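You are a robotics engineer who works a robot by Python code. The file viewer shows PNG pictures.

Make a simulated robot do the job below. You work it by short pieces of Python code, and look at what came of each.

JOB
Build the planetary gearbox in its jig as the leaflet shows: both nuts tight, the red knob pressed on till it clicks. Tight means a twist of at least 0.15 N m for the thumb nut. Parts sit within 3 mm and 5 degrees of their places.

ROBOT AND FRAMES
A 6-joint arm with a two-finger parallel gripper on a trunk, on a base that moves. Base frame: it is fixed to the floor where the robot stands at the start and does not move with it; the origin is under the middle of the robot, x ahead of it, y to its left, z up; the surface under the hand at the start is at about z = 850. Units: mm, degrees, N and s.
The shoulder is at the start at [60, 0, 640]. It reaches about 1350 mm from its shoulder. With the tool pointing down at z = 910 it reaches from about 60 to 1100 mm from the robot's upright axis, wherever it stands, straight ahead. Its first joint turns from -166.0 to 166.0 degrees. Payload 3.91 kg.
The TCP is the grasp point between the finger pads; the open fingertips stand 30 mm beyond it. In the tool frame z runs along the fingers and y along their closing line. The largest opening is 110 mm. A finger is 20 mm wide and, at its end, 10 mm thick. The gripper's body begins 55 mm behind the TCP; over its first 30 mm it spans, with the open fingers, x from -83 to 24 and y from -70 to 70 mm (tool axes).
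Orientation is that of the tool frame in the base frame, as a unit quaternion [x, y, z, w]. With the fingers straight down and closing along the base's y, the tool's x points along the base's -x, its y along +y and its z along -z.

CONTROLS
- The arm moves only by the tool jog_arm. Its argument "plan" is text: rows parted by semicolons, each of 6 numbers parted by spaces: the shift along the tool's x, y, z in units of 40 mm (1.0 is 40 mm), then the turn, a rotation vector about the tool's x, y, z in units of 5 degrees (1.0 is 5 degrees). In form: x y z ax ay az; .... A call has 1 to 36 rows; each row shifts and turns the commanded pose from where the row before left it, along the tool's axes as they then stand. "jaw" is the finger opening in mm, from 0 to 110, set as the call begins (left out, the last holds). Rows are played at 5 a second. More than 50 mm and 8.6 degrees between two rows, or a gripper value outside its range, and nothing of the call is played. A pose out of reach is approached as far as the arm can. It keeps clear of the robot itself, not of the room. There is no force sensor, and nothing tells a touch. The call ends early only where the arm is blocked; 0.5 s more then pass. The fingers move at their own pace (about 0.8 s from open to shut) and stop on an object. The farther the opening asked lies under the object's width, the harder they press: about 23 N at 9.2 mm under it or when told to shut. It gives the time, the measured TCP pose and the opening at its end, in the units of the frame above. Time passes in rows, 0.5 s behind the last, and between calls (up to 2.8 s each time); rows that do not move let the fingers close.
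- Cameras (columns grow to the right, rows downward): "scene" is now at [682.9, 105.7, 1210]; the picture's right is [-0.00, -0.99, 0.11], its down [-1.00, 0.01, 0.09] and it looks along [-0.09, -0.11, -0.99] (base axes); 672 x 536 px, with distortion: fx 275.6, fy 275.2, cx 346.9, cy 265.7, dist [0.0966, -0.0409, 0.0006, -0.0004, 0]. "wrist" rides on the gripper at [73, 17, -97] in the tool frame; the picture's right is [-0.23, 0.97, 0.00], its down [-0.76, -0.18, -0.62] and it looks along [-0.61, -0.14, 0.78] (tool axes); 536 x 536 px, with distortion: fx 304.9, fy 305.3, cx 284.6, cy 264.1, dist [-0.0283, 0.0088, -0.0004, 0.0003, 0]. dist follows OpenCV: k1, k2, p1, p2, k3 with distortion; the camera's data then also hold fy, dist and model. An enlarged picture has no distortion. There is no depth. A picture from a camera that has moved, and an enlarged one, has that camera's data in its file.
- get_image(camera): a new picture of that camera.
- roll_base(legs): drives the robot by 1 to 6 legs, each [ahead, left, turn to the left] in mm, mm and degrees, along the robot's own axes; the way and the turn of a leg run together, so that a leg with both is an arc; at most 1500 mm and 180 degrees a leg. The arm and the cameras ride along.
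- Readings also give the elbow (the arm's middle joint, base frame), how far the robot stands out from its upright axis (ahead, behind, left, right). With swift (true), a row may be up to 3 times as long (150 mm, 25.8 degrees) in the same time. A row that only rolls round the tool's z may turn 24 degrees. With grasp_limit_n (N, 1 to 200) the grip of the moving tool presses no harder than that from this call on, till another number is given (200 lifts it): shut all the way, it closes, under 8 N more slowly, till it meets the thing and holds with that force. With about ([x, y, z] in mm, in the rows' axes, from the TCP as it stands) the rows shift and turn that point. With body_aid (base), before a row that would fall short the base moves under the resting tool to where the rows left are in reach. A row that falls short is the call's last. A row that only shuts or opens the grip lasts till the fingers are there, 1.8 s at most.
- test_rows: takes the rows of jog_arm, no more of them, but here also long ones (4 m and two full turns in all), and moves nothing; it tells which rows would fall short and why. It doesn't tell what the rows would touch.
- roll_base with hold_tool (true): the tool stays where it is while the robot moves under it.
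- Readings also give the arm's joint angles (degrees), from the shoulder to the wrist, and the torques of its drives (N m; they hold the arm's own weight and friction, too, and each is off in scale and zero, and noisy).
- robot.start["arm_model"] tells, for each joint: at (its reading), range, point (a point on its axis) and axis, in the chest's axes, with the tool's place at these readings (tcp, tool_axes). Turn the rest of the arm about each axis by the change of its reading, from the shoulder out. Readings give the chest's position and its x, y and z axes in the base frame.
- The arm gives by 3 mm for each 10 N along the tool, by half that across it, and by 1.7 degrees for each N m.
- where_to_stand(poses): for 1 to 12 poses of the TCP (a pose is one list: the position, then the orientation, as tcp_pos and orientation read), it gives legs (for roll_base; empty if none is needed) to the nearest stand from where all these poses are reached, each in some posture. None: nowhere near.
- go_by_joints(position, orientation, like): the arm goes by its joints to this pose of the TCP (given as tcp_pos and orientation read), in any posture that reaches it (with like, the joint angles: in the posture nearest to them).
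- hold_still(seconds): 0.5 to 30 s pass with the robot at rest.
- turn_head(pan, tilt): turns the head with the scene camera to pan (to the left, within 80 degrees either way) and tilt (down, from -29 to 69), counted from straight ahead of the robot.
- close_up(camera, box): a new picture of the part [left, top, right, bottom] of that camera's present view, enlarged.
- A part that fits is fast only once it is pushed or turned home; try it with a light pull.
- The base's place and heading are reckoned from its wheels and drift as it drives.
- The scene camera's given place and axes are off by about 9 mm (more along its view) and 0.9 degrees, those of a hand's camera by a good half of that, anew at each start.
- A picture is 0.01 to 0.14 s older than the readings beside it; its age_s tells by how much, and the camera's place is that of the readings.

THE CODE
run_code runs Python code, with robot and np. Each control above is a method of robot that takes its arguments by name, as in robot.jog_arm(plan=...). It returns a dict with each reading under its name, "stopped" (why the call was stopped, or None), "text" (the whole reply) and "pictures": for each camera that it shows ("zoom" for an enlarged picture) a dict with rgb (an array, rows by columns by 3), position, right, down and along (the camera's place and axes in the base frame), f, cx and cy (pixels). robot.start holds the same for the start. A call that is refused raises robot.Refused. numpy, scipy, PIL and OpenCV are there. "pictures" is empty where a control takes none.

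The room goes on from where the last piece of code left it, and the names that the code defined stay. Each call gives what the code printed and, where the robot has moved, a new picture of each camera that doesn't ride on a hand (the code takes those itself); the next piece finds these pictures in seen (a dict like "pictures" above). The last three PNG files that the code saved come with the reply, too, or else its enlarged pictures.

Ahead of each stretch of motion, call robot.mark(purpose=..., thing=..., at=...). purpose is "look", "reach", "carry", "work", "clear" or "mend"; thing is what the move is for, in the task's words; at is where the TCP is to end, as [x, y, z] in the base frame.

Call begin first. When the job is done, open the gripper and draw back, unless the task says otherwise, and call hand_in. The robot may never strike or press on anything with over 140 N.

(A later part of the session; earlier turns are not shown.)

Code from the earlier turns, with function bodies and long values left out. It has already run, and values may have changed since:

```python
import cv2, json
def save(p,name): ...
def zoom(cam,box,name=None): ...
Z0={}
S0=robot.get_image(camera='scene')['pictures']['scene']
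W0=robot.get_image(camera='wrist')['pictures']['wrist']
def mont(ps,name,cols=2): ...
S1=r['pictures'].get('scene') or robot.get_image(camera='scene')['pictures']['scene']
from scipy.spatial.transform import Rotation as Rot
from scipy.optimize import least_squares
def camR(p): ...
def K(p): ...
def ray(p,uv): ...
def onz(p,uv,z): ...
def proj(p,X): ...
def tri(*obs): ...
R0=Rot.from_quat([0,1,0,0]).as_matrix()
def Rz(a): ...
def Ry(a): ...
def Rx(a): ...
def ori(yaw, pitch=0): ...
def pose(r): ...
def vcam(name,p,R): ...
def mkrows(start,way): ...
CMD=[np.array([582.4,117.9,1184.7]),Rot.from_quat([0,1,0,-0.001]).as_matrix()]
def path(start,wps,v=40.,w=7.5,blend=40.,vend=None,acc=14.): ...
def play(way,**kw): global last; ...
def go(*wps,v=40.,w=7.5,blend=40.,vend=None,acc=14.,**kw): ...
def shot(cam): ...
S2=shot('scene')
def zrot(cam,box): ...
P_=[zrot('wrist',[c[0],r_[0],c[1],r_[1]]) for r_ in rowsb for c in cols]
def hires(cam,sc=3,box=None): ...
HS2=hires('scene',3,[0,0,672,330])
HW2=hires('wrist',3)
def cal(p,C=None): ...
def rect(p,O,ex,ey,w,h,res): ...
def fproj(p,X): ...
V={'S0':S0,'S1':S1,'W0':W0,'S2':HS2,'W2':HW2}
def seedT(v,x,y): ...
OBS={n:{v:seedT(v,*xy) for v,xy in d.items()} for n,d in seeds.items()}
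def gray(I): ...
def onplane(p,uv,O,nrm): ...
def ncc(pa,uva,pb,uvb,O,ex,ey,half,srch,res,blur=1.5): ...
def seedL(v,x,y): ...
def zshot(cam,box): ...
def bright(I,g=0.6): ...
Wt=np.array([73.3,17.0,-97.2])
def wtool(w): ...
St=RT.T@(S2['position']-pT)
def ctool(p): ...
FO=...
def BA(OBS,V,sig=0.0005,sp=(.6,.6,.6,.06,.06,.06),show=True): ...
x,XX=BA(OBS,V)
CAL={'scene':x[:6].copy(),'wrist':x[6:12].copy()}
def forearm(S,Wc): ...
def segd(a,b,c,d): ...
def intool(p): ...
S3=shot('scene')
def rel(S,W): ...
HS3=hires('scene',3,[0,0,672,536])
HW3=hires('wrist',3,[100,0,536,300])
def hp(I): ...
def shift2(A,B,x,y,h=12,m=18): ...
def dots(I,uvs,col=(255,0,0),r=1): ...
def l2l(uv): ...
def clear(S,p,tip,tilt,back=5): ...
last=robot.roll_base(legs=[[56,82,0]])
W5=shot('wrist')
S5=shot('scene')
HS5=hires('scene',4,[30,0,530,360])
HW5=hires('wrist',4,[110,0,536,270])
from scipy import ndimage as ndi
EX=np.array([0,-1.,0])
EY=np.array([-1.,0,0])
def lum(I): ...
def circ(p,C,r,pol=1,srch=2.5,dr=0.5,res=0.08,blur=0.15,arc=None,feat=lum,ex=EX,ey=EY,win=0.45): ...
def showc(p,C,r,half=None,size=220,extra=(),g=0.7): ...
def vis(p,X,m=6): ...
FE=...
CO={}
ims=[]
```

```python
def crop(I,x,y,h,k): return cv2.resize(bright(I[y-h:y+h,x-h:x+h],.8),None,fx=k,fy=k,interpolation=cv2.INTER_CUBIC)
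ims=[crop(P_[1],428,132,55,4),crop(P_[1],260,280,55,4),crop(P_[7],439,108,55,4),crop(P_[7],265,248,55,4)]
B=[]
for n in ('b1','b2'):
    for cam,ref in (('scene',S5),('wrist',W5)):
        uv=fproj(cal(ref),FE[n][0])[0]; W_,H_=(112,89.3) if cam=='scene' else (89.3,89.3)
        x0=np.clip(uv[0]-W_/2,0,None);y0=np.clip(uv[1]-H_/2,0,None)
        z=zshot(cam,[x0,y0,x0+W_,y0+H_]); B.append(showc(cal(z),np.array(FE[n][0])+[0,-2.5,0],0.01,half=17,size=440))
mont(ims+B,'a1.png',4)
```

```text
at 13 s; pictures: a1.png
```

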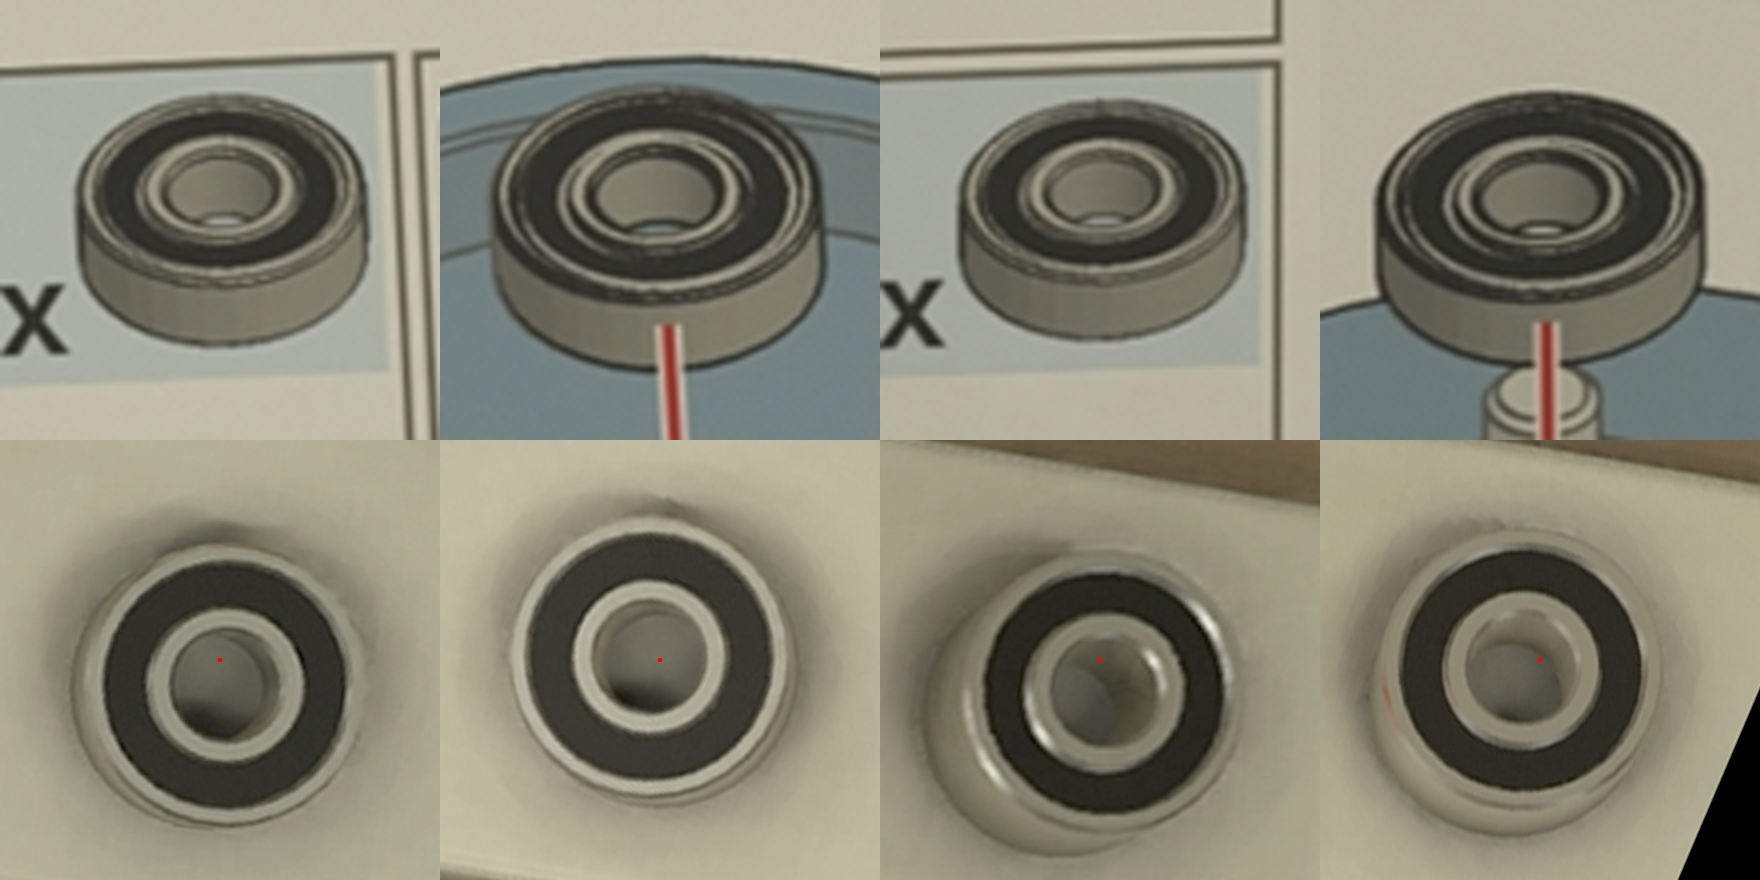

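```python
OB2={n:d for n,d in OBS.items() if n[0]=='L' or n in('trFL','trNR','trNL','plate','TL')}
OB2={n:dict(d) for n,d in OB2.items()}
for n in ('b1','b2','p1','p2','p3','n1','n2','scrFL','scrFR','scrNR','scrNL'):
    OB2[n]={v:o[0] for v,o in CO[n].items() if o[2]>0.6}
for n in ('scrFL','scrFR','scrNR'):
    uv,c=ncc(V['W2'],OB2[n]['W2'],S0,OBS[n]['S0'],np.array([0,0,858.]),EX,EY,7.5,3,.25,3); OB2[n]['S0']=uv
for n in ('b1','p1','p2','n1','n2'):
    uv,c=ncc(V['W5'],OB2[n]['W5'],W0,fproj(cal(W0),FE[n][0])[0],np.array(FE[n][0],float),EX,EY,7.5,4,.25,5); print(n,c)
    if c>.85: OB2[n]['W0']=uv
for n in ('trFL','trNR','trNL'):
    for v in ('S3','W3','S5','W5'):
        if vis(cal(V[v]),XX[n],8):
            uv,c=ncc(S0,OBS[n]['S0'],V[v],fproj(cal(V[v]),XX[n])[0],XX[n],EX,EY,7.5,5,.25,4)
            if c>.9: OB2[n][v]=uv
OB2={n:d for n,d in OB2.items() if len(d)>1}
S1['grp']='P0'
def BA2(OBS,V,oldgrps=('P0','P2','P3'),sp=(.7,.7,.7,.06,.06,.06),sig=0.0004,x0=None,FOs=None,wts={}):
    names=list(OBS); vs=sorted({v for d in OBS.values() for v in d})
    grp=sorted({V[v]['grp'] for v in vs}); skey=lambda v:(V[v]['grp'],tuple(np.round(V[v]['position'],0)))
    sg=sorted({skey(v) for v in vs if V[v]['cam']=='scene'})
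    pairs=[(i,vs.index(v)) for i,n in enumerate(names) for v in OBS[n]]
    pi=np.array([a for a,b in pairs]); vi=np.array([b for a,b in pairs])
    rays=np.array([camR(V[v]).T@ray(V[v],uv)[1] for n in names for v,uv in OBS[n].items()])
    sg_=np.array([sig*(2.5 if V[v]['f']<400 else 1)*(2 if n[0]=='L' else 1)*wts.get(n,1) for n in names for v in OBS[n]])
    Rr={v:camR(V[v]) for v in vs}; t0={g:[ctool(V[v])[0] for v in vs if V[v]['grp']==g and V[v]['cam']=='wrist'] for g in grp}
    t0={g:(a[0] if a else [np.array(V[v]['position']) for v in vs if V[v]['grp']==g][0]) for g,a in t0.items()}
    ng=len(grp); o1=21; o2=o1+6*ng
    fw=[(p,uv,s,ctool(p)) for p,uv,s in FO if p['cam']=='wrist']
    def cams(x):
        C={'scene':x[:6],'wrist':x[6:12]}; O=[];R=[]
        for v in vs:
            c=C[V[v]['cam']]; g=V[v]['grp']; e=x[o1+6*grp.index(g):][:6]
            o=V[v]['position']+Rr[v]@c[:3]; M=Rr[v]@Rot.from_rotvec(c[3:],degrees=True).as_matrix()
            if V[v]['cam']=='scene': o=o+x[o2+3*sg.index(skey(v)):][:3]
            E=Rot.from_rotvec(e[3:],degrees=True).as_matrix(); o=t0[g]+E@(o-t0[g])+e[:3]; M=E@M
            if g in oldgrps:
                E=Rz(x[20]); o=E@(o-[700,0,0])+[700+x[18],x[19],0]; M=E@M
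            O.append(o);R.append(M)
        return np.array(O),np.array(R)
    def res(x,ret=False):
        O,R=cams(x); o=O[vi]; d=np.einsum('nij,nj->ni',R[vi],rays); M=np.eye(3)-d[:,:,None]*d[:,None,:]
        w=np.ones(len(pi))
        for it in range(2):
            A=np.zeros((len(names),3,3));b=np.zeros((len(names),3)); np.add.at(A,pi,M*w[:,None,None]); np.add.at(b,pi,np.einsum('nij,nj->ni',M,o)*w[:,None])
            X=np.linalg.solve(A,b[...,None])[...,0]; D=np.linalg.norm(X[pi]-o,axis=1); w=1/(D*sg_)**2
        out=np.einsum('nij,nj->ni',M,X[pi]-o)/(D*sg_)[:,None]
        fo=[]
        for p,uv,(sx,sy),(t,Rt) in fw:
            Xf=t+Rt@(np.array([sx*(9.7+x[15]),sy*(55.4+x[16]),30])+x[12:15]); fo+=list((fproj(cal(p,{'wrist':x[6:12]}),Xf)[0]-uv)/2.5)
        if ret: return dict(zip(names,X)),out,np.array(fo),O,R
        return np.r_[out.ravel(),fo,x[:3]/6,x[3:6]/0.6,x[6:9]/[3.5,3.5,6],x[9:12]/0.35,x[12:15]/[.7,.5,.7],x[15:18]/0.4,x[18:21]/[4,4,.5],(x[o1:o2].reshape(-1,6)/sp).ravel(),x[o2:]/1.8]
    x=np.zeros(o2+3*len(sg)); x[:6]=CAL['scene'];x[6:12]=CAL['wrist']
    s=least_squares(res,x,loss='soft_l1',f_scale=2.5)
    XX,o,fo,O,R=res(s.x,True); sd=np.sqrt(np.diag(np.linalg.inv(s.jac.T@s.jac)))
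    print('scene',s.x[:6],'wrist',s.x[6:12],'fing',s.x[12:17],'stand',s.x[18:21],'rms',np.sqrt((o**2).mean()),'\nsd',sd[:21],'\nfo',fo*2.5)
    for i,g in enumerate(grp): print(g,s.x[o1+6*i:][:6])
    for i,g in enumerate(sg): print(g[0],s.x[o2+3*i:][:3])
    nr=np.linalg.norm(o,axis=1); print('worst',[(names[pi[k]],vs[vi[k]],round(nr[k],1)) for k in np.argsort(-nr)[:6]])
    VC={}
    for k,v in enumerate(vs):
        q=dict(V[v]); q.update(position=O[k],right=R[k][:,0],down=R[k][:,1],along=R[k][:,2]); VC[v]=q
    return s.x,XX,VC
x,XX,VC=BA2(OB2,V,wts={'TL':4,'trFL':2,'trNR':2,'trNL':2})
for n,X in XX.items():
    if n[0]!='L': print(n,X)
```

```text
b1 0.47882017493247986
p1 0.9856446385383606
p2 0.9899917840957642
n1 0.7063875794410706
n2 0.7022178769111633
scene [ -3.24 -10.79  -8.88  -0.06  -0.45  -1.22] wrist [ 0.05  4.19 -8.85 -0.08 -0.48 -0.19] fing [ 0.34  0.02  0.18 -0.01  0.01] stand [ 0.   -1.32 -0.04] rms 0.15295025133539586 
sd [1.   1.19 1.32 0.08 0.09 0.12 0.65 0.75 1.16 0.11 0.11 0.09 0.63 0.45 0.69 0.13 0.36 0.4  1.05 1.05 0.08] 
fo [-0.53 -0.49  0.58  0.68 -0.02  0.78  0.05 -0.57]
P0 [-0.05 -0.16  0.13 -0.01  0.    0.01]
P2 [0.04 0.25 0.04 0.01 0.01 0.  ]
P3 [ 0.01 -0.14 -0.25 -0.    0.   -0.  ]
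P5 [-0.    0.04  0.08  0.   -0.02  0.  ]
P0 [-0.67  0.97  0.37]
P0 [-0.4   0.59 -0.63]
P2 [-0.1   0.78  0.36]
P3 [ 1.11  0.94 -0.12]
P5 [ 1.4   0.99 -0.07]
worst [('trFL', 'S0', np.float64(0.9)), ('p1', 'S5', np.float64(0.8)), ('trNR', 'S0', np.float64(0.8)), ('p1', 'S0a', np.float64(0.7)), ('trNL', 'S1', np.float64(0.7)), ('scrFR', 'S0', np.float64(0.7))]
trFL [865.72  97.48 857.03]
trNR [ 656.77 -128.66  858.  ]
trNL [701.16 125.37 857.1 ]
plate [589.72 129.09 848.48]
TL [ 549.89  138.01 1115.8 ]
b1 [698.33   8.81 865.02]
b2 [ 807.04 -130.01  864.84]
p1 [758.82  56.87 872.39]
p2 [744.11 -12.18 872.5 ]
p3 [718.85 -93.05 872.44]
n1 [794.58 -13.88 872.28]
n2 [737.76 -57.52 872.42]
scrFL [519.   354.88 857.34]
scrFR [490.98 195.   857.74]
scrNR [382.62 214.04 857.66]
at 13 s; pictures: none, as the robot has not moved
```

```python
CAL={'scene':x[:6].copy(),'wrist':x[6:12].copy()}; FOFF=x[12:15].copy()
for v in V:
    if v not in VC and V[v].get('grp')=='P0' and v.startswith('S0'):
        VC[v]=dict(V[v]); VC[v].update({k:VC['S0'][k] for k in ('position','right','down','along')})
ims=[bright(rect(VC[k],(450,285,880),EX,EY,800,700,0.2)[0]) for k in ('S0jig','S2','W2','W5')]
mont(ims,'a1.png')
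```

```text
at 13 s; pictures: a1.png
```

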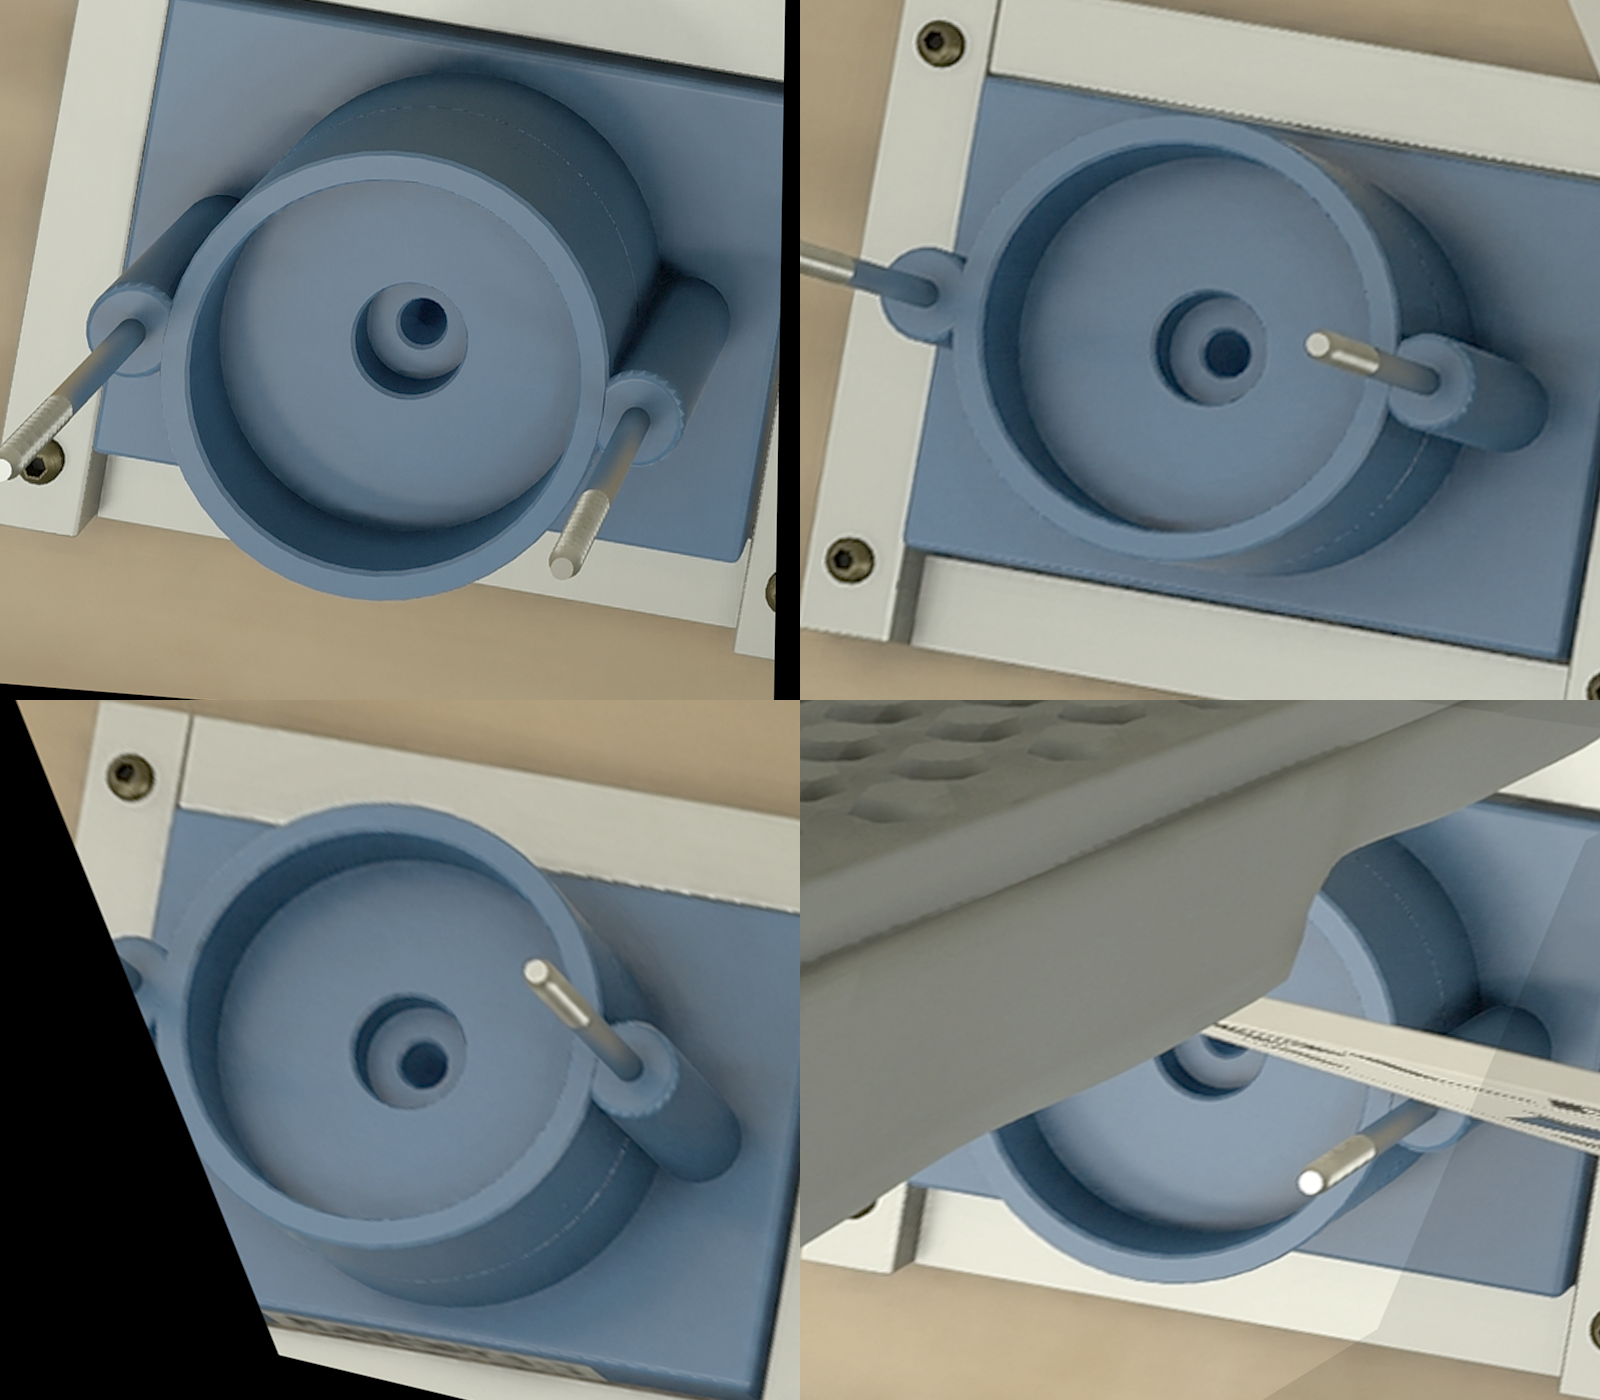

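```python
def rp(v,x_,y_,O=(450,285,880),w=800,h=700,res=0.2): 
    return np.array(O,float)+EX*((x_%w)-(w-1)/2)*res+EY*((y_%h)-(h-1)/2)*res
def multi(name,seeds,r,pol,**kw):
    ob=[];rs=[]
    for v,xy in seeds.items():
        C=rp(v,*xy); 
        if r: c,rr,rms,fr,_=circ(VC[v],C,r,pol,**kw)
        else: c,rr,fr=C,0,1
        ob.append((VC[v],fproj(VC[v],c)[0])); rs.append((rr,fr,VC[v]['position'][2],c[2]))
    X,e=tri(*ob); print(name,X,e,[(round(rr*(z-X[2])/(z-zc),2),round(fr,2)) for rr,fr,z,zc in rs]); return X
multi('pocket top',{'S0jig':(409,341),'S2':(1208,347),'W2':(409,1050)},11.5,1,srch=1,dr=0.6,res=0.1)
multi('hole',{'S0jig':(423,321),'S2':(1227,354),'W2':(423,1065)},4.9,1,srch=1,dr=0.4)
multi('rim in',{'S0jig':(386,376),'S2':(1174,338),'W2':(380,1025)},39.3,1,srch=1.5,dr=.8,res=0.15)
multi('studR top',{'S0jig':(562,568),'S2':(1318,346),'W2':(536,970),'W5':(1309,1183)},0,1)
multi('bossR top',{'S0jig':(637,419),'S2':(1432,382),'W2':(633,1072)},0,1)
multi('bossL top',{'S0jig':(132,332),'S2':(928,294)},0,1)
multi('studL top',{'S0jig':(2,469),'S2':(0+800,250)},0,1)
print(tri((VC['S0'],(87.5,471.5)),(VC['S2'],fproj(HS2,onz(S2,(46,105.3),900))[0])))
# other parts
ims=[bright(rect(VC[k],(727,228,856),EX,EY,600,500,0.2)[0]) for k in ('S0lid','W3','W5')]+[bright(rect(VC[k],(800,62,870),EX,EY,600,500,0.24)[0]) for k in ('S0a','W3','S5')]
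mont(ims,'a1.png',3)
ims=[bright(rect(VC[k],(692,-213,862),EX,EY,600,650,0.2)[0]) for k in ('S0ring','S3','S5')]+[bright(rect(VC[k],(780,-85,870),EX,EY,600,650,0.22)[0]) for k in ('S0c','W3','S5')]
mont(ims,'a2.png',3)
```

```text
pocket top [450.65 284.05 877.65] [0.12, 0.08, 0.13] [(np.float64(11.34), 0.65), (np.float64(11.34), 0.6), (np.float64(11.2), 0.62)]
hole [450.63 284.1  872.94] [0.18, 0.05, 0.14] [(np.float64(4.73), 0.98), (np.float64(4.64), 0.85), (np.float64(4.61), 0.88)]
rim in [450.63 284.06 887.73] [0.15, 0.05, 0.14] [(np.float64(38.22), 0.66), (np.float64(38.22), 0.69), (np.float64(38.13), 0.67)]
studR top [442.09 234.89 922.05] [0.28, 0.3, 0.17, 0.27] [(np.float64(0.0), 1), (np.float64(0.0), 1), (np.float64(0.0), 1), (np.float64(0.0), 1)]
bossR top [441.86 234.55 887.31] [0.18, 0.33, 0.18] [(np.float64(0.0), 1), (np.float64(0.0), 1), (np.float64(0.0), 1)]
bossL top [459.23 332.99 887.98] [0.06, 0.06] [(np.float64(0.0), 1), (np.float64(0.0), 1)]
studL top [459.58 331.57 921.05] [1.44, 1.44] [(np.float64(0.0), 1), (np.float64(0.0), 1)]
(array([458.99, 332.86, 922.21]), [0.16, 0.16])
at 13 s; pictures: a1.png, a2.png
```

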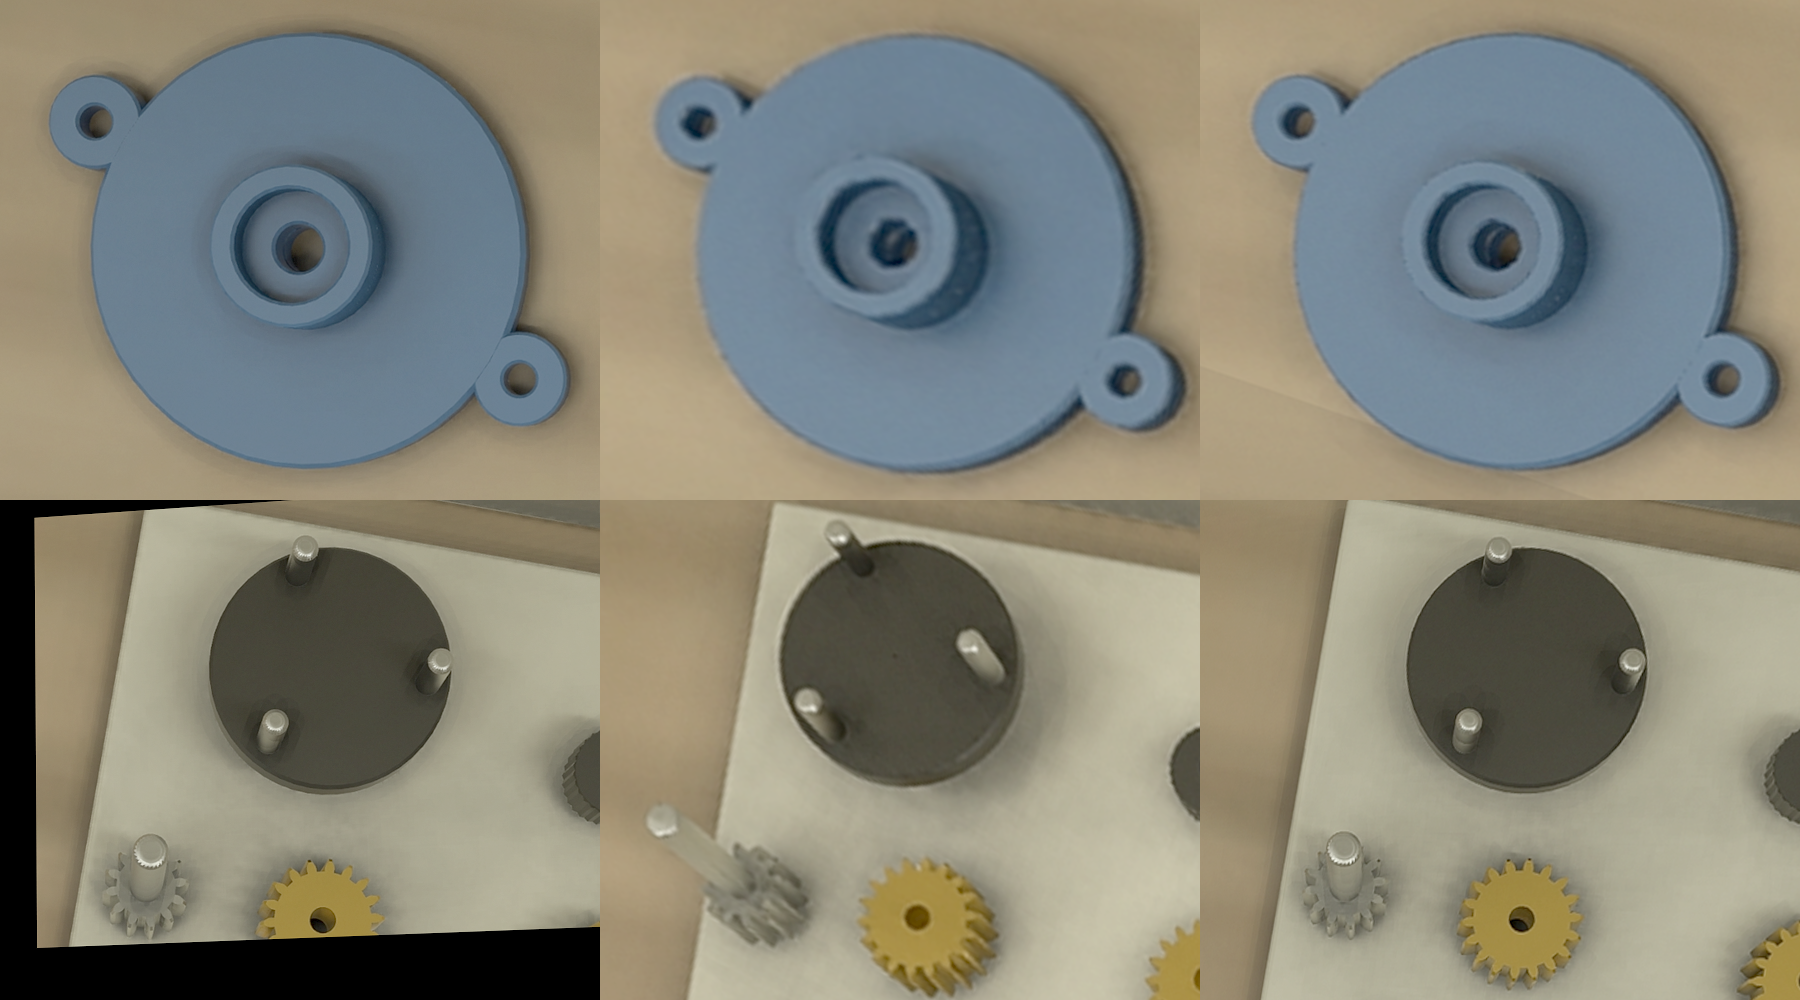

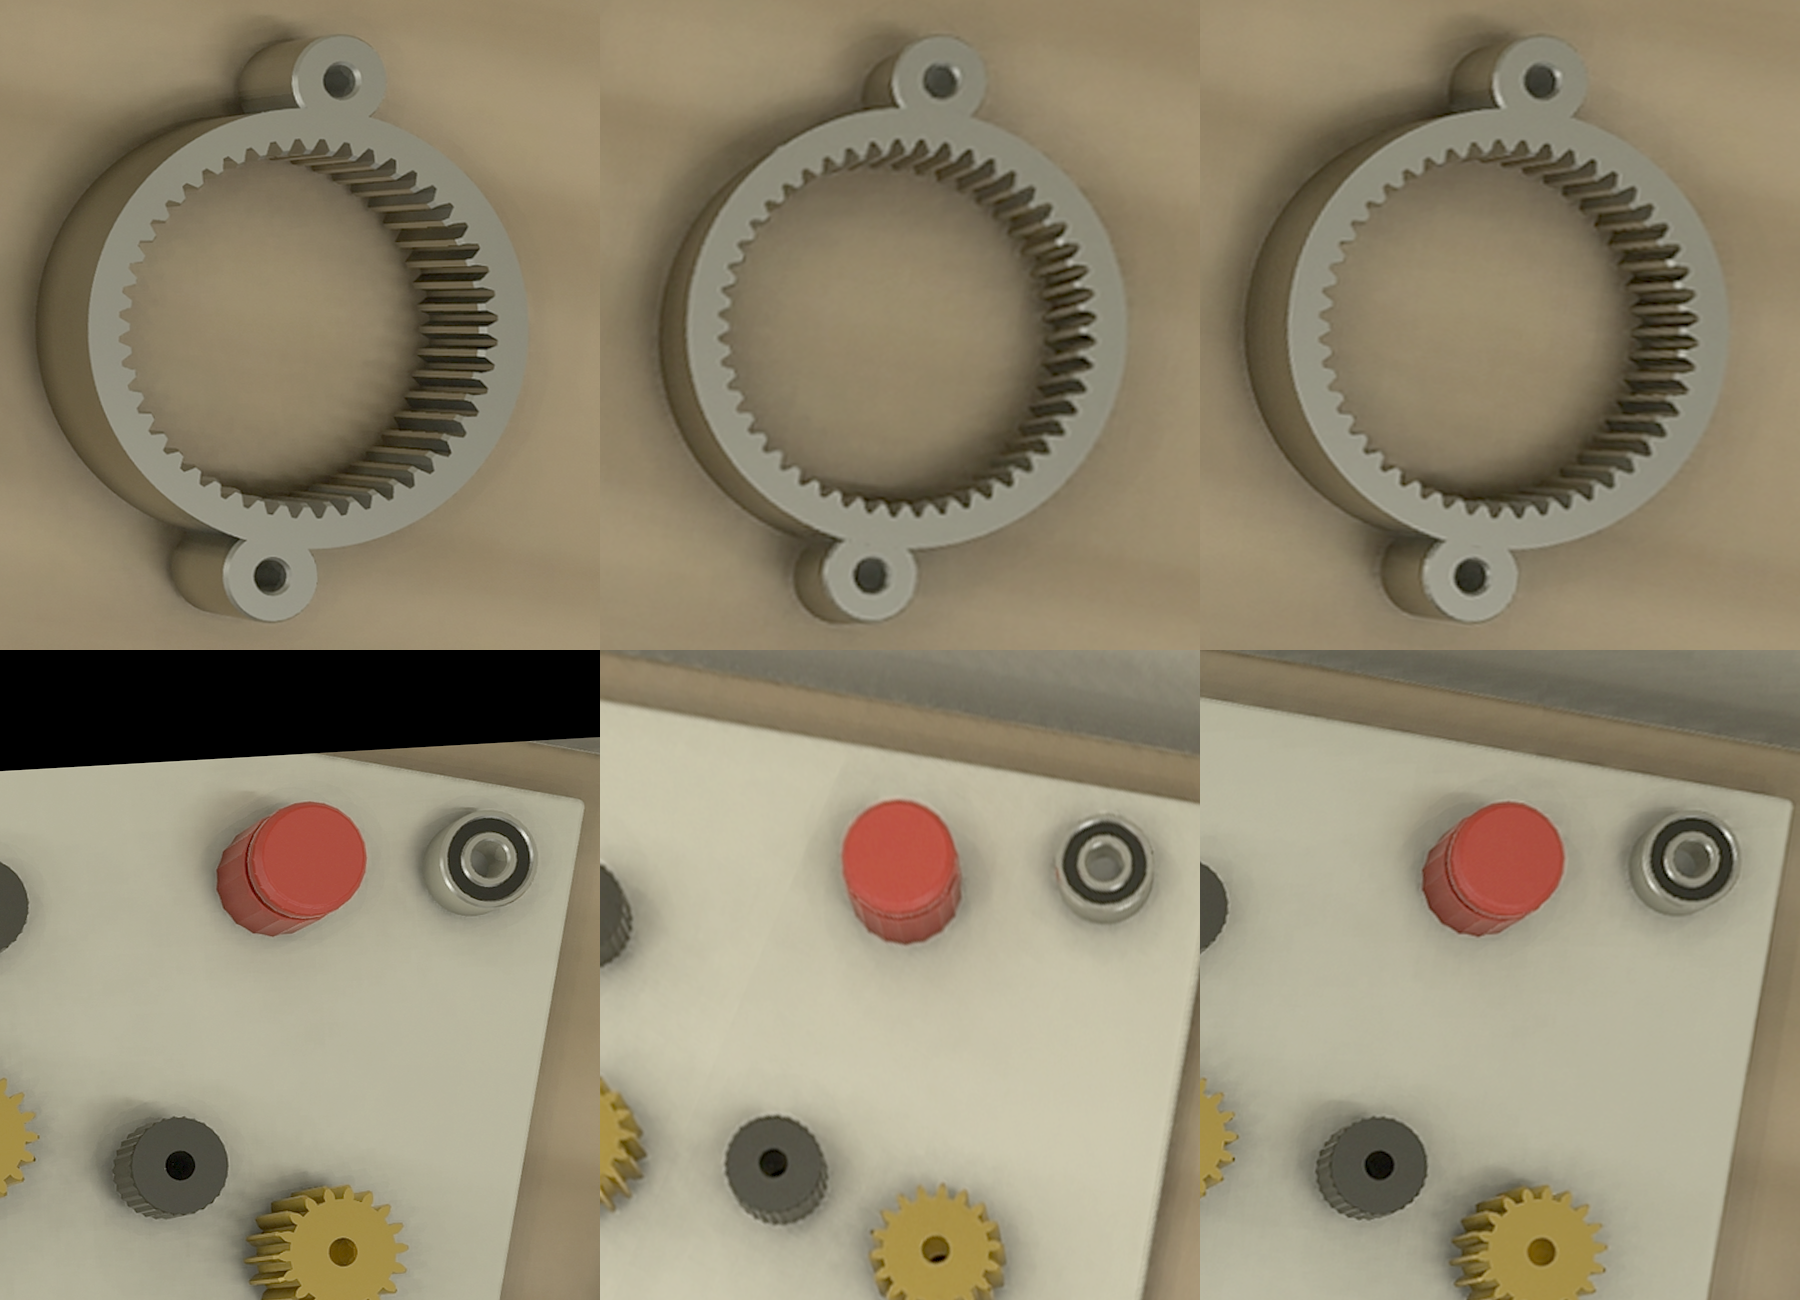

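```python
def multi(name,seeds,r,pol,fr_,**kw):
    ob=[];rs=[]
    for v,xy in seeds.items():
        C=rp(v,*xy,*fr_)
        if r: c,rr,rms,fr,_=circ(VC[v],C,r,pol,**kw)
        else: c,rr,fr=C,0,1
        ob.append((VC[v],fproj(VC[v],c)[0])); rs.append((rr,fr,VC[v]['position'][2],c[2]))
    X,e=tri(*ob); print(name,X,e,[(round(float(rr*(z-X[2])/(z-zc)),2),round(fr,2)) for rr,fr,z,zc in rs] if r else ''); return X
G={}
f=((727,228,856),600,500,0.2)
G['lidL']=multi('lid earL',{'S0lid':(94,121),'W3':(699,121),'W5':(1297,120)},3.7,1,f,srch=.6,dr=.3)
G['lidR']=multi('lid earR',{'S0lid':(519,378),'W3':(1126,379),'W5':(1723,378)},3.7,1,f,srch=.6,dr=.3)
G['lidB']=multi('lid boss top',{'S0lid':(291,245),'W3':(874,236),'W5':(1482,240)},12,1,f,srch=.8,dr=.5)
multi('lid hole',{'S0lid':(298,246),'W3':(893,243),'W5':(1494,243)},5.3,1,f,srch=.8,dr=.5)
f=((800,62,870),600,500,0.24)
G['pin1']=multi('pin1',{'S0a':(305,547),'W3':(837,532),'S5':(1499,548)},0,1,f)
G['pin2']=multi('pin2',{'S0a':(440,659),'W3':(969,641),'S5':(1632,659)},0,1,f)
G['pin3']=multi('pin3',{'S0a':(275,721),'W3':(808,700),'S5':(1469,720)},0,1,f)
G['car']=multi('carrier',{'S0a':(330,667),'W3':(899,660),'S5':(1527,667)},28.8,1,f,srch=1,dr=.6,res=.12)
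G['sun']=multi('sun top',{'S0a':(150,850),'W3':(662,820),'S5':(1343,848)},0,1,f)
multi('sun gear',{'S0a':(146,884),'W3':(748,884),'S5':(1346,884)},0,1,f)
f=((692,-213,862),600,650,0.2)
G['ringF']=multi('ringF',{'S0ring':(342,80),'S3':(940,80),'S5':(1542,80)},0,1,f)
G['ringN']=multi('ringN',{'S0ring':(273,576),'S3':(871,576),'S5':(1472,576)},0,1,f)
G['ring']=multi('ring',{'S0ring':(308,328),'S3':(907,328),'S5':(1508,328)},44,0,f,srch=.8,dr=.5,res=.12)
f=((780,-85,870),600,650,0.22)
G['knob']=multi('knob',{'S0c':(310,857),'W3':(899,855),'S5':(1509,856)},0,1,f)
G['n2']=multi('n2',{'S0c':(180,1165),'W3':(773,1163),'S5':(1379,1164)},10.6,1,f,srch=.3,dr=.3)
print('table', tri((VC['S5'],fproj(HS5,onz(S5,(443,362),850))[0]),(VC['S3'],fproj(HS3,onz(S3,(460,312),850))[0])))
ims=[bright(rect(VC[k],(815,-330,848),EX,EY,800,700,0.4)[0]) for k in ('S3','S0')]
z=zshot('scene',[380,300,520,412]); ims.append(bright(z['rgb'])); ims.append(bright(HS3['rgb'][750:1150,1000:1500]))
mont(ims,'a1.png')
```

```text
lid earL [752.92 269.37 854.27] [0.09, 0.04, 0.09] [(3.38, 0.69), (3.04, 0.57), (3.12, 0.89)]
lid earR [701.44 184.65 853.04] [0.24, 0.09, 0.18] [(3.88, 1.0), (3.07, 0.83), (3.32, 0.78)]
lid boss top [727.2  226.94 863.56] [0.13, 0.09, 0.06] [(11.37, 0.72), (11.28, 0.47), (11.26, 0.71)]
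lid hole [727.35 227.42 858.32] [0.19, 0.13, 0.15] [(5.37, 1.0), (4.52, 0.6), (4.66, 0.88)]
pin1 [836.09  64.56 898.21] [0.06, 0.13, 0.19] 
pin2 [811.44  34.81 898.11] [0.06, 0.04, 0.1] 
pin3 [797.88  71.17 898.16] [0.18, 0.15, 0.03] 
carrier [814.88  56.83 883.05] [0.07, 0.06, 0.1] [(27.94, 0.93), (27.7, 0.66), (27.88, 0.96)]
sun top [766.98  99.15 907.55] [0.09, 0.08, 0.06] 
sun gear [767.96  98.81 869.12] [0.06, 0.11, 0.06] 
ringF [ 740.73 -220.69  862.89] [0.05, 0.1, 0.1] 
ringN [ 641.75 -206.95  862.77] [0.09, 0.09, 0.02] 
ring [ 691.24 -214.05  862.78] [0.08, 0.02, 0.09] [(44.02, 0.56), (44.05, 0.67), (44.06, 0.58)]
knob [804.7  -85.3  873.66] [0.05, 0.16, 0.2] 
n2 [737.7  -57.56 871.7 ] [0.02, 0.02, 0.02] [(10.74, 0.74), (10.66, 0.63), (10.72, 0.71)]
table (array([ 794.83, -367.3 ,  862.99]), [2.58, 2.58])
at 13 s; pictures: a1.png
```

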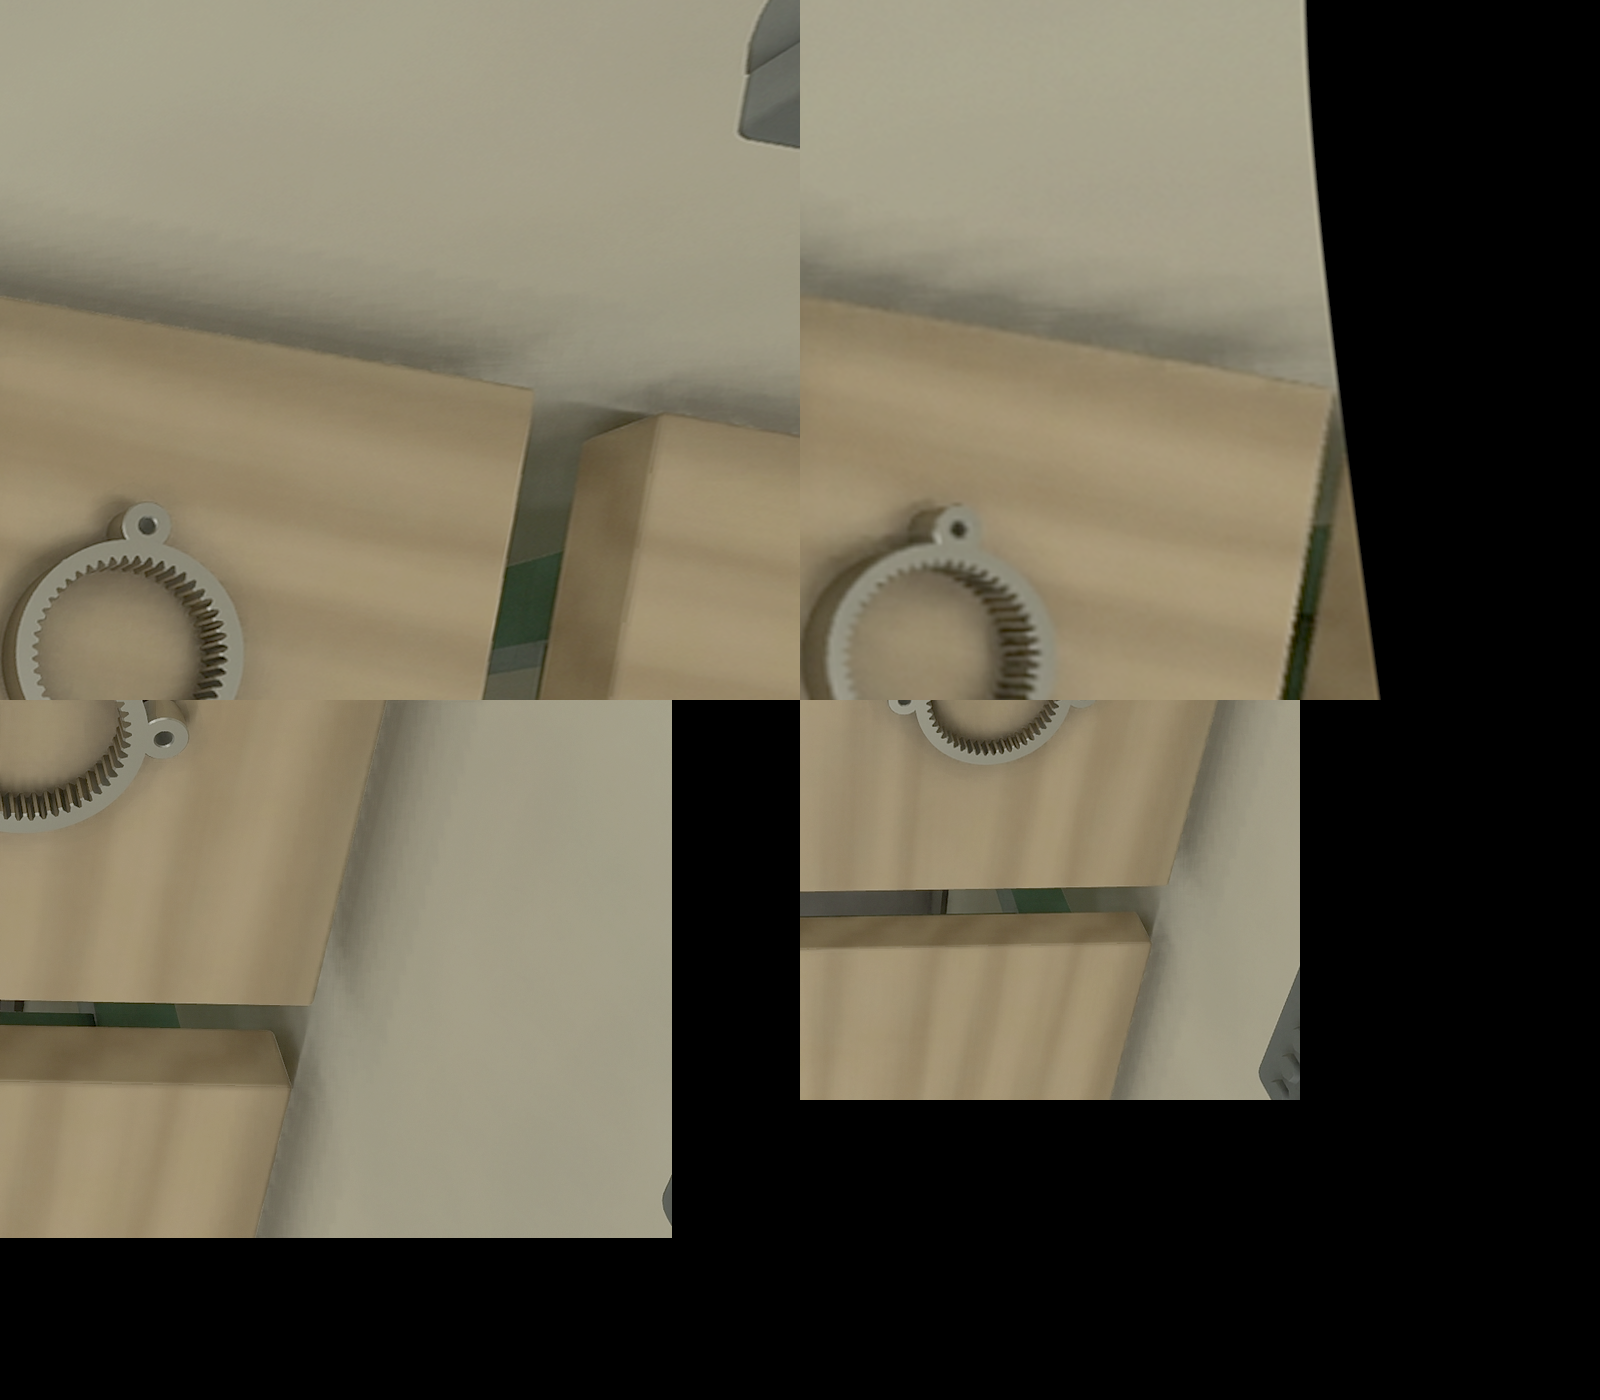

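```python
a=cv2.resize(bright(HS3['rgb'][925:975,1110:1190],.5),None,fx=10,fy=10,interpolation=cv2.INTER_CUBIC)
b=cv2.resize(bright(HW2['rgb'][320:400,270:360],.5),None,fx=8,fy=8,interpolation=cv2.INTER_CUBIC)
mont([a,b],'a1.png')
e1=onz(VC['S3'],(1369,934),848.3); e2=onz(VC['S5'],fproj(HS5,onz(S5,(520,62),850))[0],848.3)
print('corner',e1,[rp('S3',x_,y_,(815,-330,848),800,700,.4) for x_,y_ in ((0,297),(532,388))])
st_=np.array([518.99-382.62,354.88-214.04]); print(np.degrees(np.arctan2(490.98-382.62,-(195-214.04)))-90, np.degrees(np.arctan2(519-490.98,354.88-195)))
```

```text
corner [ 800.19 -383.15  848.3 ] [array([ 836. , -170.2,  848. ]), array([ 799.6, -383. ,  848. ])]
-9.965744972357257 9.940501344836715
at 13 s; pictures: a1.png
```

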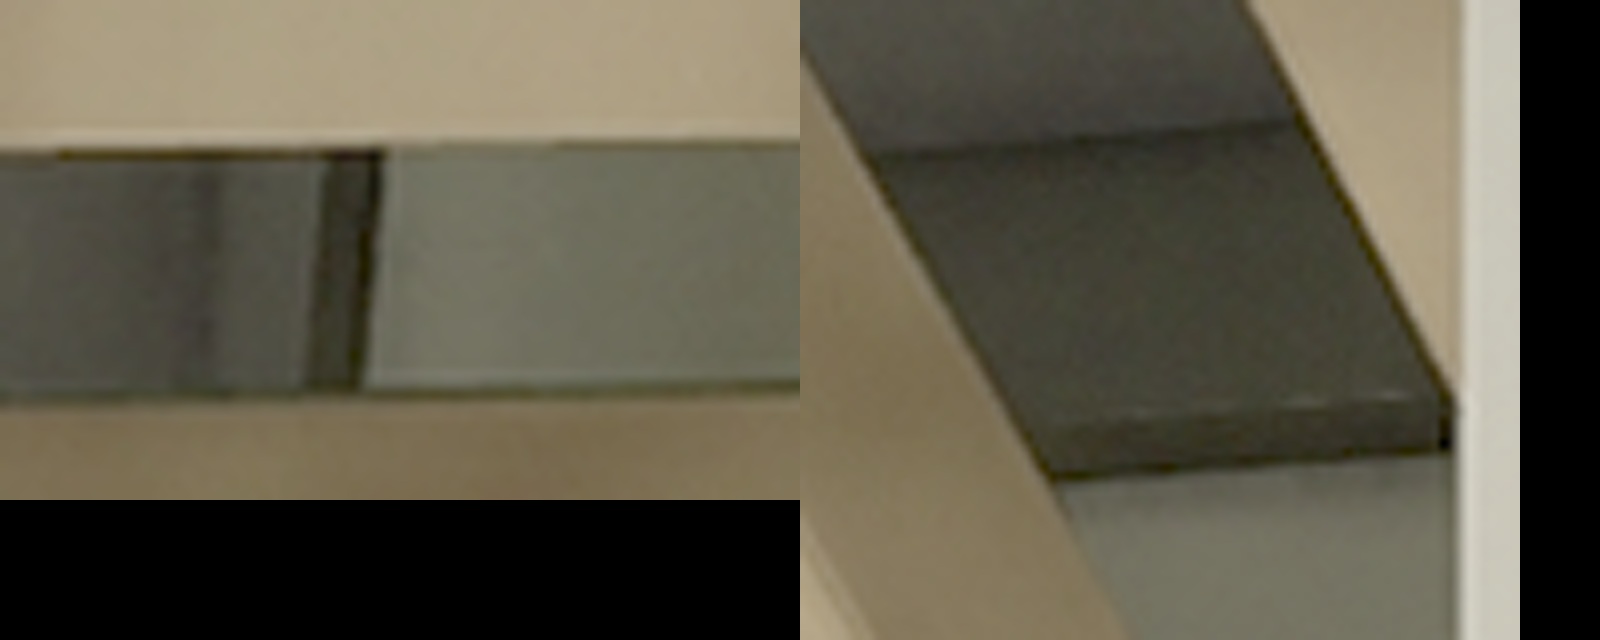

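```python
nW=np.array([np.cos(np.radians(9.9)),-np.sin(np.radians(9.9)),0]); lW=np.array([-nW[1],nW[0],0])
def line2(o1,o2):
    A=[];b=[]
    for p,uv in (o1,o2):
        o,v=ray(p,uv); A.append([v[2],-(v@nW)]); b.append(v[2]*(o@nW)-(v@nW)*o[2])
    return np.linalg.solve(A,b)
print('top back',line2((VC['S3'],(1110+37.4-.45,925+27)),(VC['W2'],(270+450/8-.44,320+467/8-.44))))
print('top front',line2((VC['S3'],(1110+31.5-.45,925+27)),(VC['W2'],(270+450/8-.44,320+410/8-.44))))
print('foot',line2((VC['S3'],(1110+21.5-.45,925+27)),(VC['W2'],(270+280/8-.44,320+140/8-.44))))
print('table edge',e1@nW)
for n in ('b1','b2','p1','p2','p3','n1','n2'): G[n]=XX[n]
print({n:round(float(p@nW),1) for n,p in G.items()})
```

```text
top back [869.04  98.  ]
top front [857.44 100.81]
foot [858.02   0.73]
table edge 854.152491105246
{'lidL': 695.4, 'lidR': 659.2, 'lidB': 677.4, 'pin1': 812.5, 'pin2': 793.4, 'pin3': 773.8, 'car': 793.0, 'sun': 738.5, 'ringF': 767.6, 'ringN': 667.8, 'ring': 717.7, 'knob': 807.4, 'n2': 736.7, 'b1': 686.4, 'b2': 817.4, 'p1': 737.7, 'p2': 735.1, 'p3': 724.1, 'n1': 785.1}
at 13 s; pictures: none, as the robot has not moved
```

```python
Wt=Wt-FOFF; St=St-FOFF
def NL(n,l,z): return n*nW+l*lW+np.array([0,0,z])
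def nl(p): return np.array([p@nW,p@lW,p[2]])
def ypr(R):
    M=R@R0.T; yaw=np.degrees(np.arctan2(M[1,0]-M[0,1],M[0,0]+M[1,1])); return np.array([yaw,np.degrees(np.arcsin(R[0,2])),np.degrees(np.arcsin(R[1,2]))])
WN=None
def here(sync=True,show=True):
    global WN
    WN=shot('wrist'); t,R=wtool(WN)
    if show: print('true',t,'yaw/lean',ypr(R),'| vs cmd',t-CMD[0],Rot.from_matrix(R@CMD[1].T).as_rotvec(degrees=True))
    if sync: CMD[0],CMD[1]=t,R
    return t,R
here()
SH=np.array([116.,82.5,640])
YW=80.1
lb=G['b2']@lW
robot.mark(purpose='reach',thing='bearing',at=NL(803,lb,891.5).tolist())
go((NL(795,lb,990),ori(YW)),(NL(799,lb,925),ori(YW)),jaw=57,vend=8)
here(); print(last['text']); save(WN,'w.png')
```

```text
true [ 664.42   22.61 1241.11] yaw/lean [79.9   0.12 -0.14] | vs cmd [54.42 82.61  1.11] [-0.14 -0.12 -0.1 ]
t 17.0 tcp [ 789.9 -126.   925. ] err [0.96 0.85 0.  ] rot [ 0.07 -0.09 -0.08] open 56.7 tq [-0.16, -37.53, 0.34, -17.17, 0.23, 0.17, -0.07]
true [ 789.75 -126.54  925.23] yaw/lean [79.92  0.15 -0.06] | vs cmd [0.81 0.31 0.23] [-0.06 -0.15 -0.18]
clock: 17.0
tcp_pos: [789.9, -126.0, 925.0]
orientation: [-0.643, 0.766, 0.0, 0.001]
opening: 56.7
joint angles: [17.3, 10.9, 0.0, 92.2, 0.0, 76.5, -97.3]
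joint torques: [-0.16, -37.53, 0.34, -17.17, 0.23, 0.17, -0.07]
elbow: [266.8, 35.9, 1210.4]
joints allow a turn about the tool's z of: [270.0, -70.0]
robot x, y, heading: [55.6, 86.5, 0.4]
stands out: [793.0, 305.0, 305.0, 306.0]
chest position: [117.6, 82.5, 638.9]
chest axes: [[1.0, 0.0008, -0.0038], [-0.0008, 1.0, 0.0009], [0.0038, -0.0009, 1.0]]
head pan, tilt: [-0.1, 28.0]
at 17 s; pictures: scene, w.png
```

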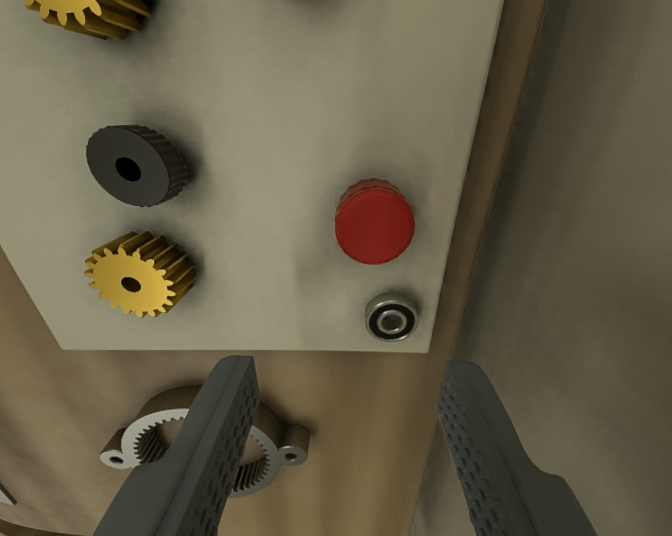

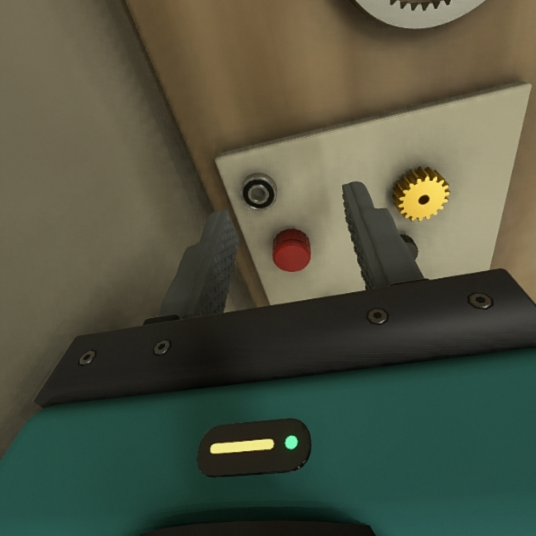

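```python
def zat(cam,X,half,ref=None):
    """zoom that covers +-half mm round world point X"""
    ref=ref or (WN if cam=='wrist' else shot('scene'))
    c=cal(ref); a=np.radians(np.arange(0,360,30)); uv=fproj(c,np.asarray(X,float)+half*np.c_[np.cos(a),np.sin(a),0*a])
    H,W=ref['rgb'].shape[:2]; lo,hi=uv.min(0),uv.max(0); k=min(1,max((hi[0]-lo[0])/W,(hi[1]-lo[1])/H,1/6.)); w,h=W*k,H*k
    x0=np.clip((lo[0]+hi[0]-w)/2,0,W-w); y0=np.clip((lo[1]+hi[1]-h)/2,0,H-h)
    return zshot(cam,[x0,y0,x0+w,y0+h])
FR={'b1':(9.35,1),'b2':(9.35,1),'p1':(3.1,1),'p2':(3.1,1),'p3':(3.1,1),'n1':(3.25,1),'n2':(3.25,1)}
def addviews(grp,items,show='a1.png',srch=3):
    SN=shot('scene'); ims=[]
    for cam,n in items:
        z=zat(cam,G[n],FR[n][0]+8,WN if cam=='wrist' else SN); z['grp']=grp; key=grp+cam[0]+n; V[key]=z
        p=cal(z); c,rr,rms,fr,_=circ(p,G[n],FR[n][0],FR[n][1],srch=srch,dr=0.4,res=0.06,blur=0.1)
        print(key,c-G[n],round(rr,2),round(rms,3),round(fr,2))
        if fr>0.6: OB2.setdefault(n,{})[key]=fproj(p,c)[0]
        ims.append(showc(p,c,rr,half=17,size=400))
    mont(ims,show,3)
addviews('P6',[('wrist','b2'),('wrist','p3'),('scene','b2'),('scene','p3'),('scene','n2')])
```

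```text
P6wb2 [ 0.21 -0.03  0.  ] 9.31 0.053 0.98
P6wp3 [ 0.25 -0.06  0.  ] 3.1 0.015 1.0
P6sb2 [-1.59 -0.93  0.  ] 9.3 0.04 0.92
P6sp3 [-1.52 -0.83  0.  ] 3.12 0.012 1.0
P6sn2 [-1.51 -0.84  0.  ] 3.27 0.013 1.0
at 17 s; pictures: a1.png
```

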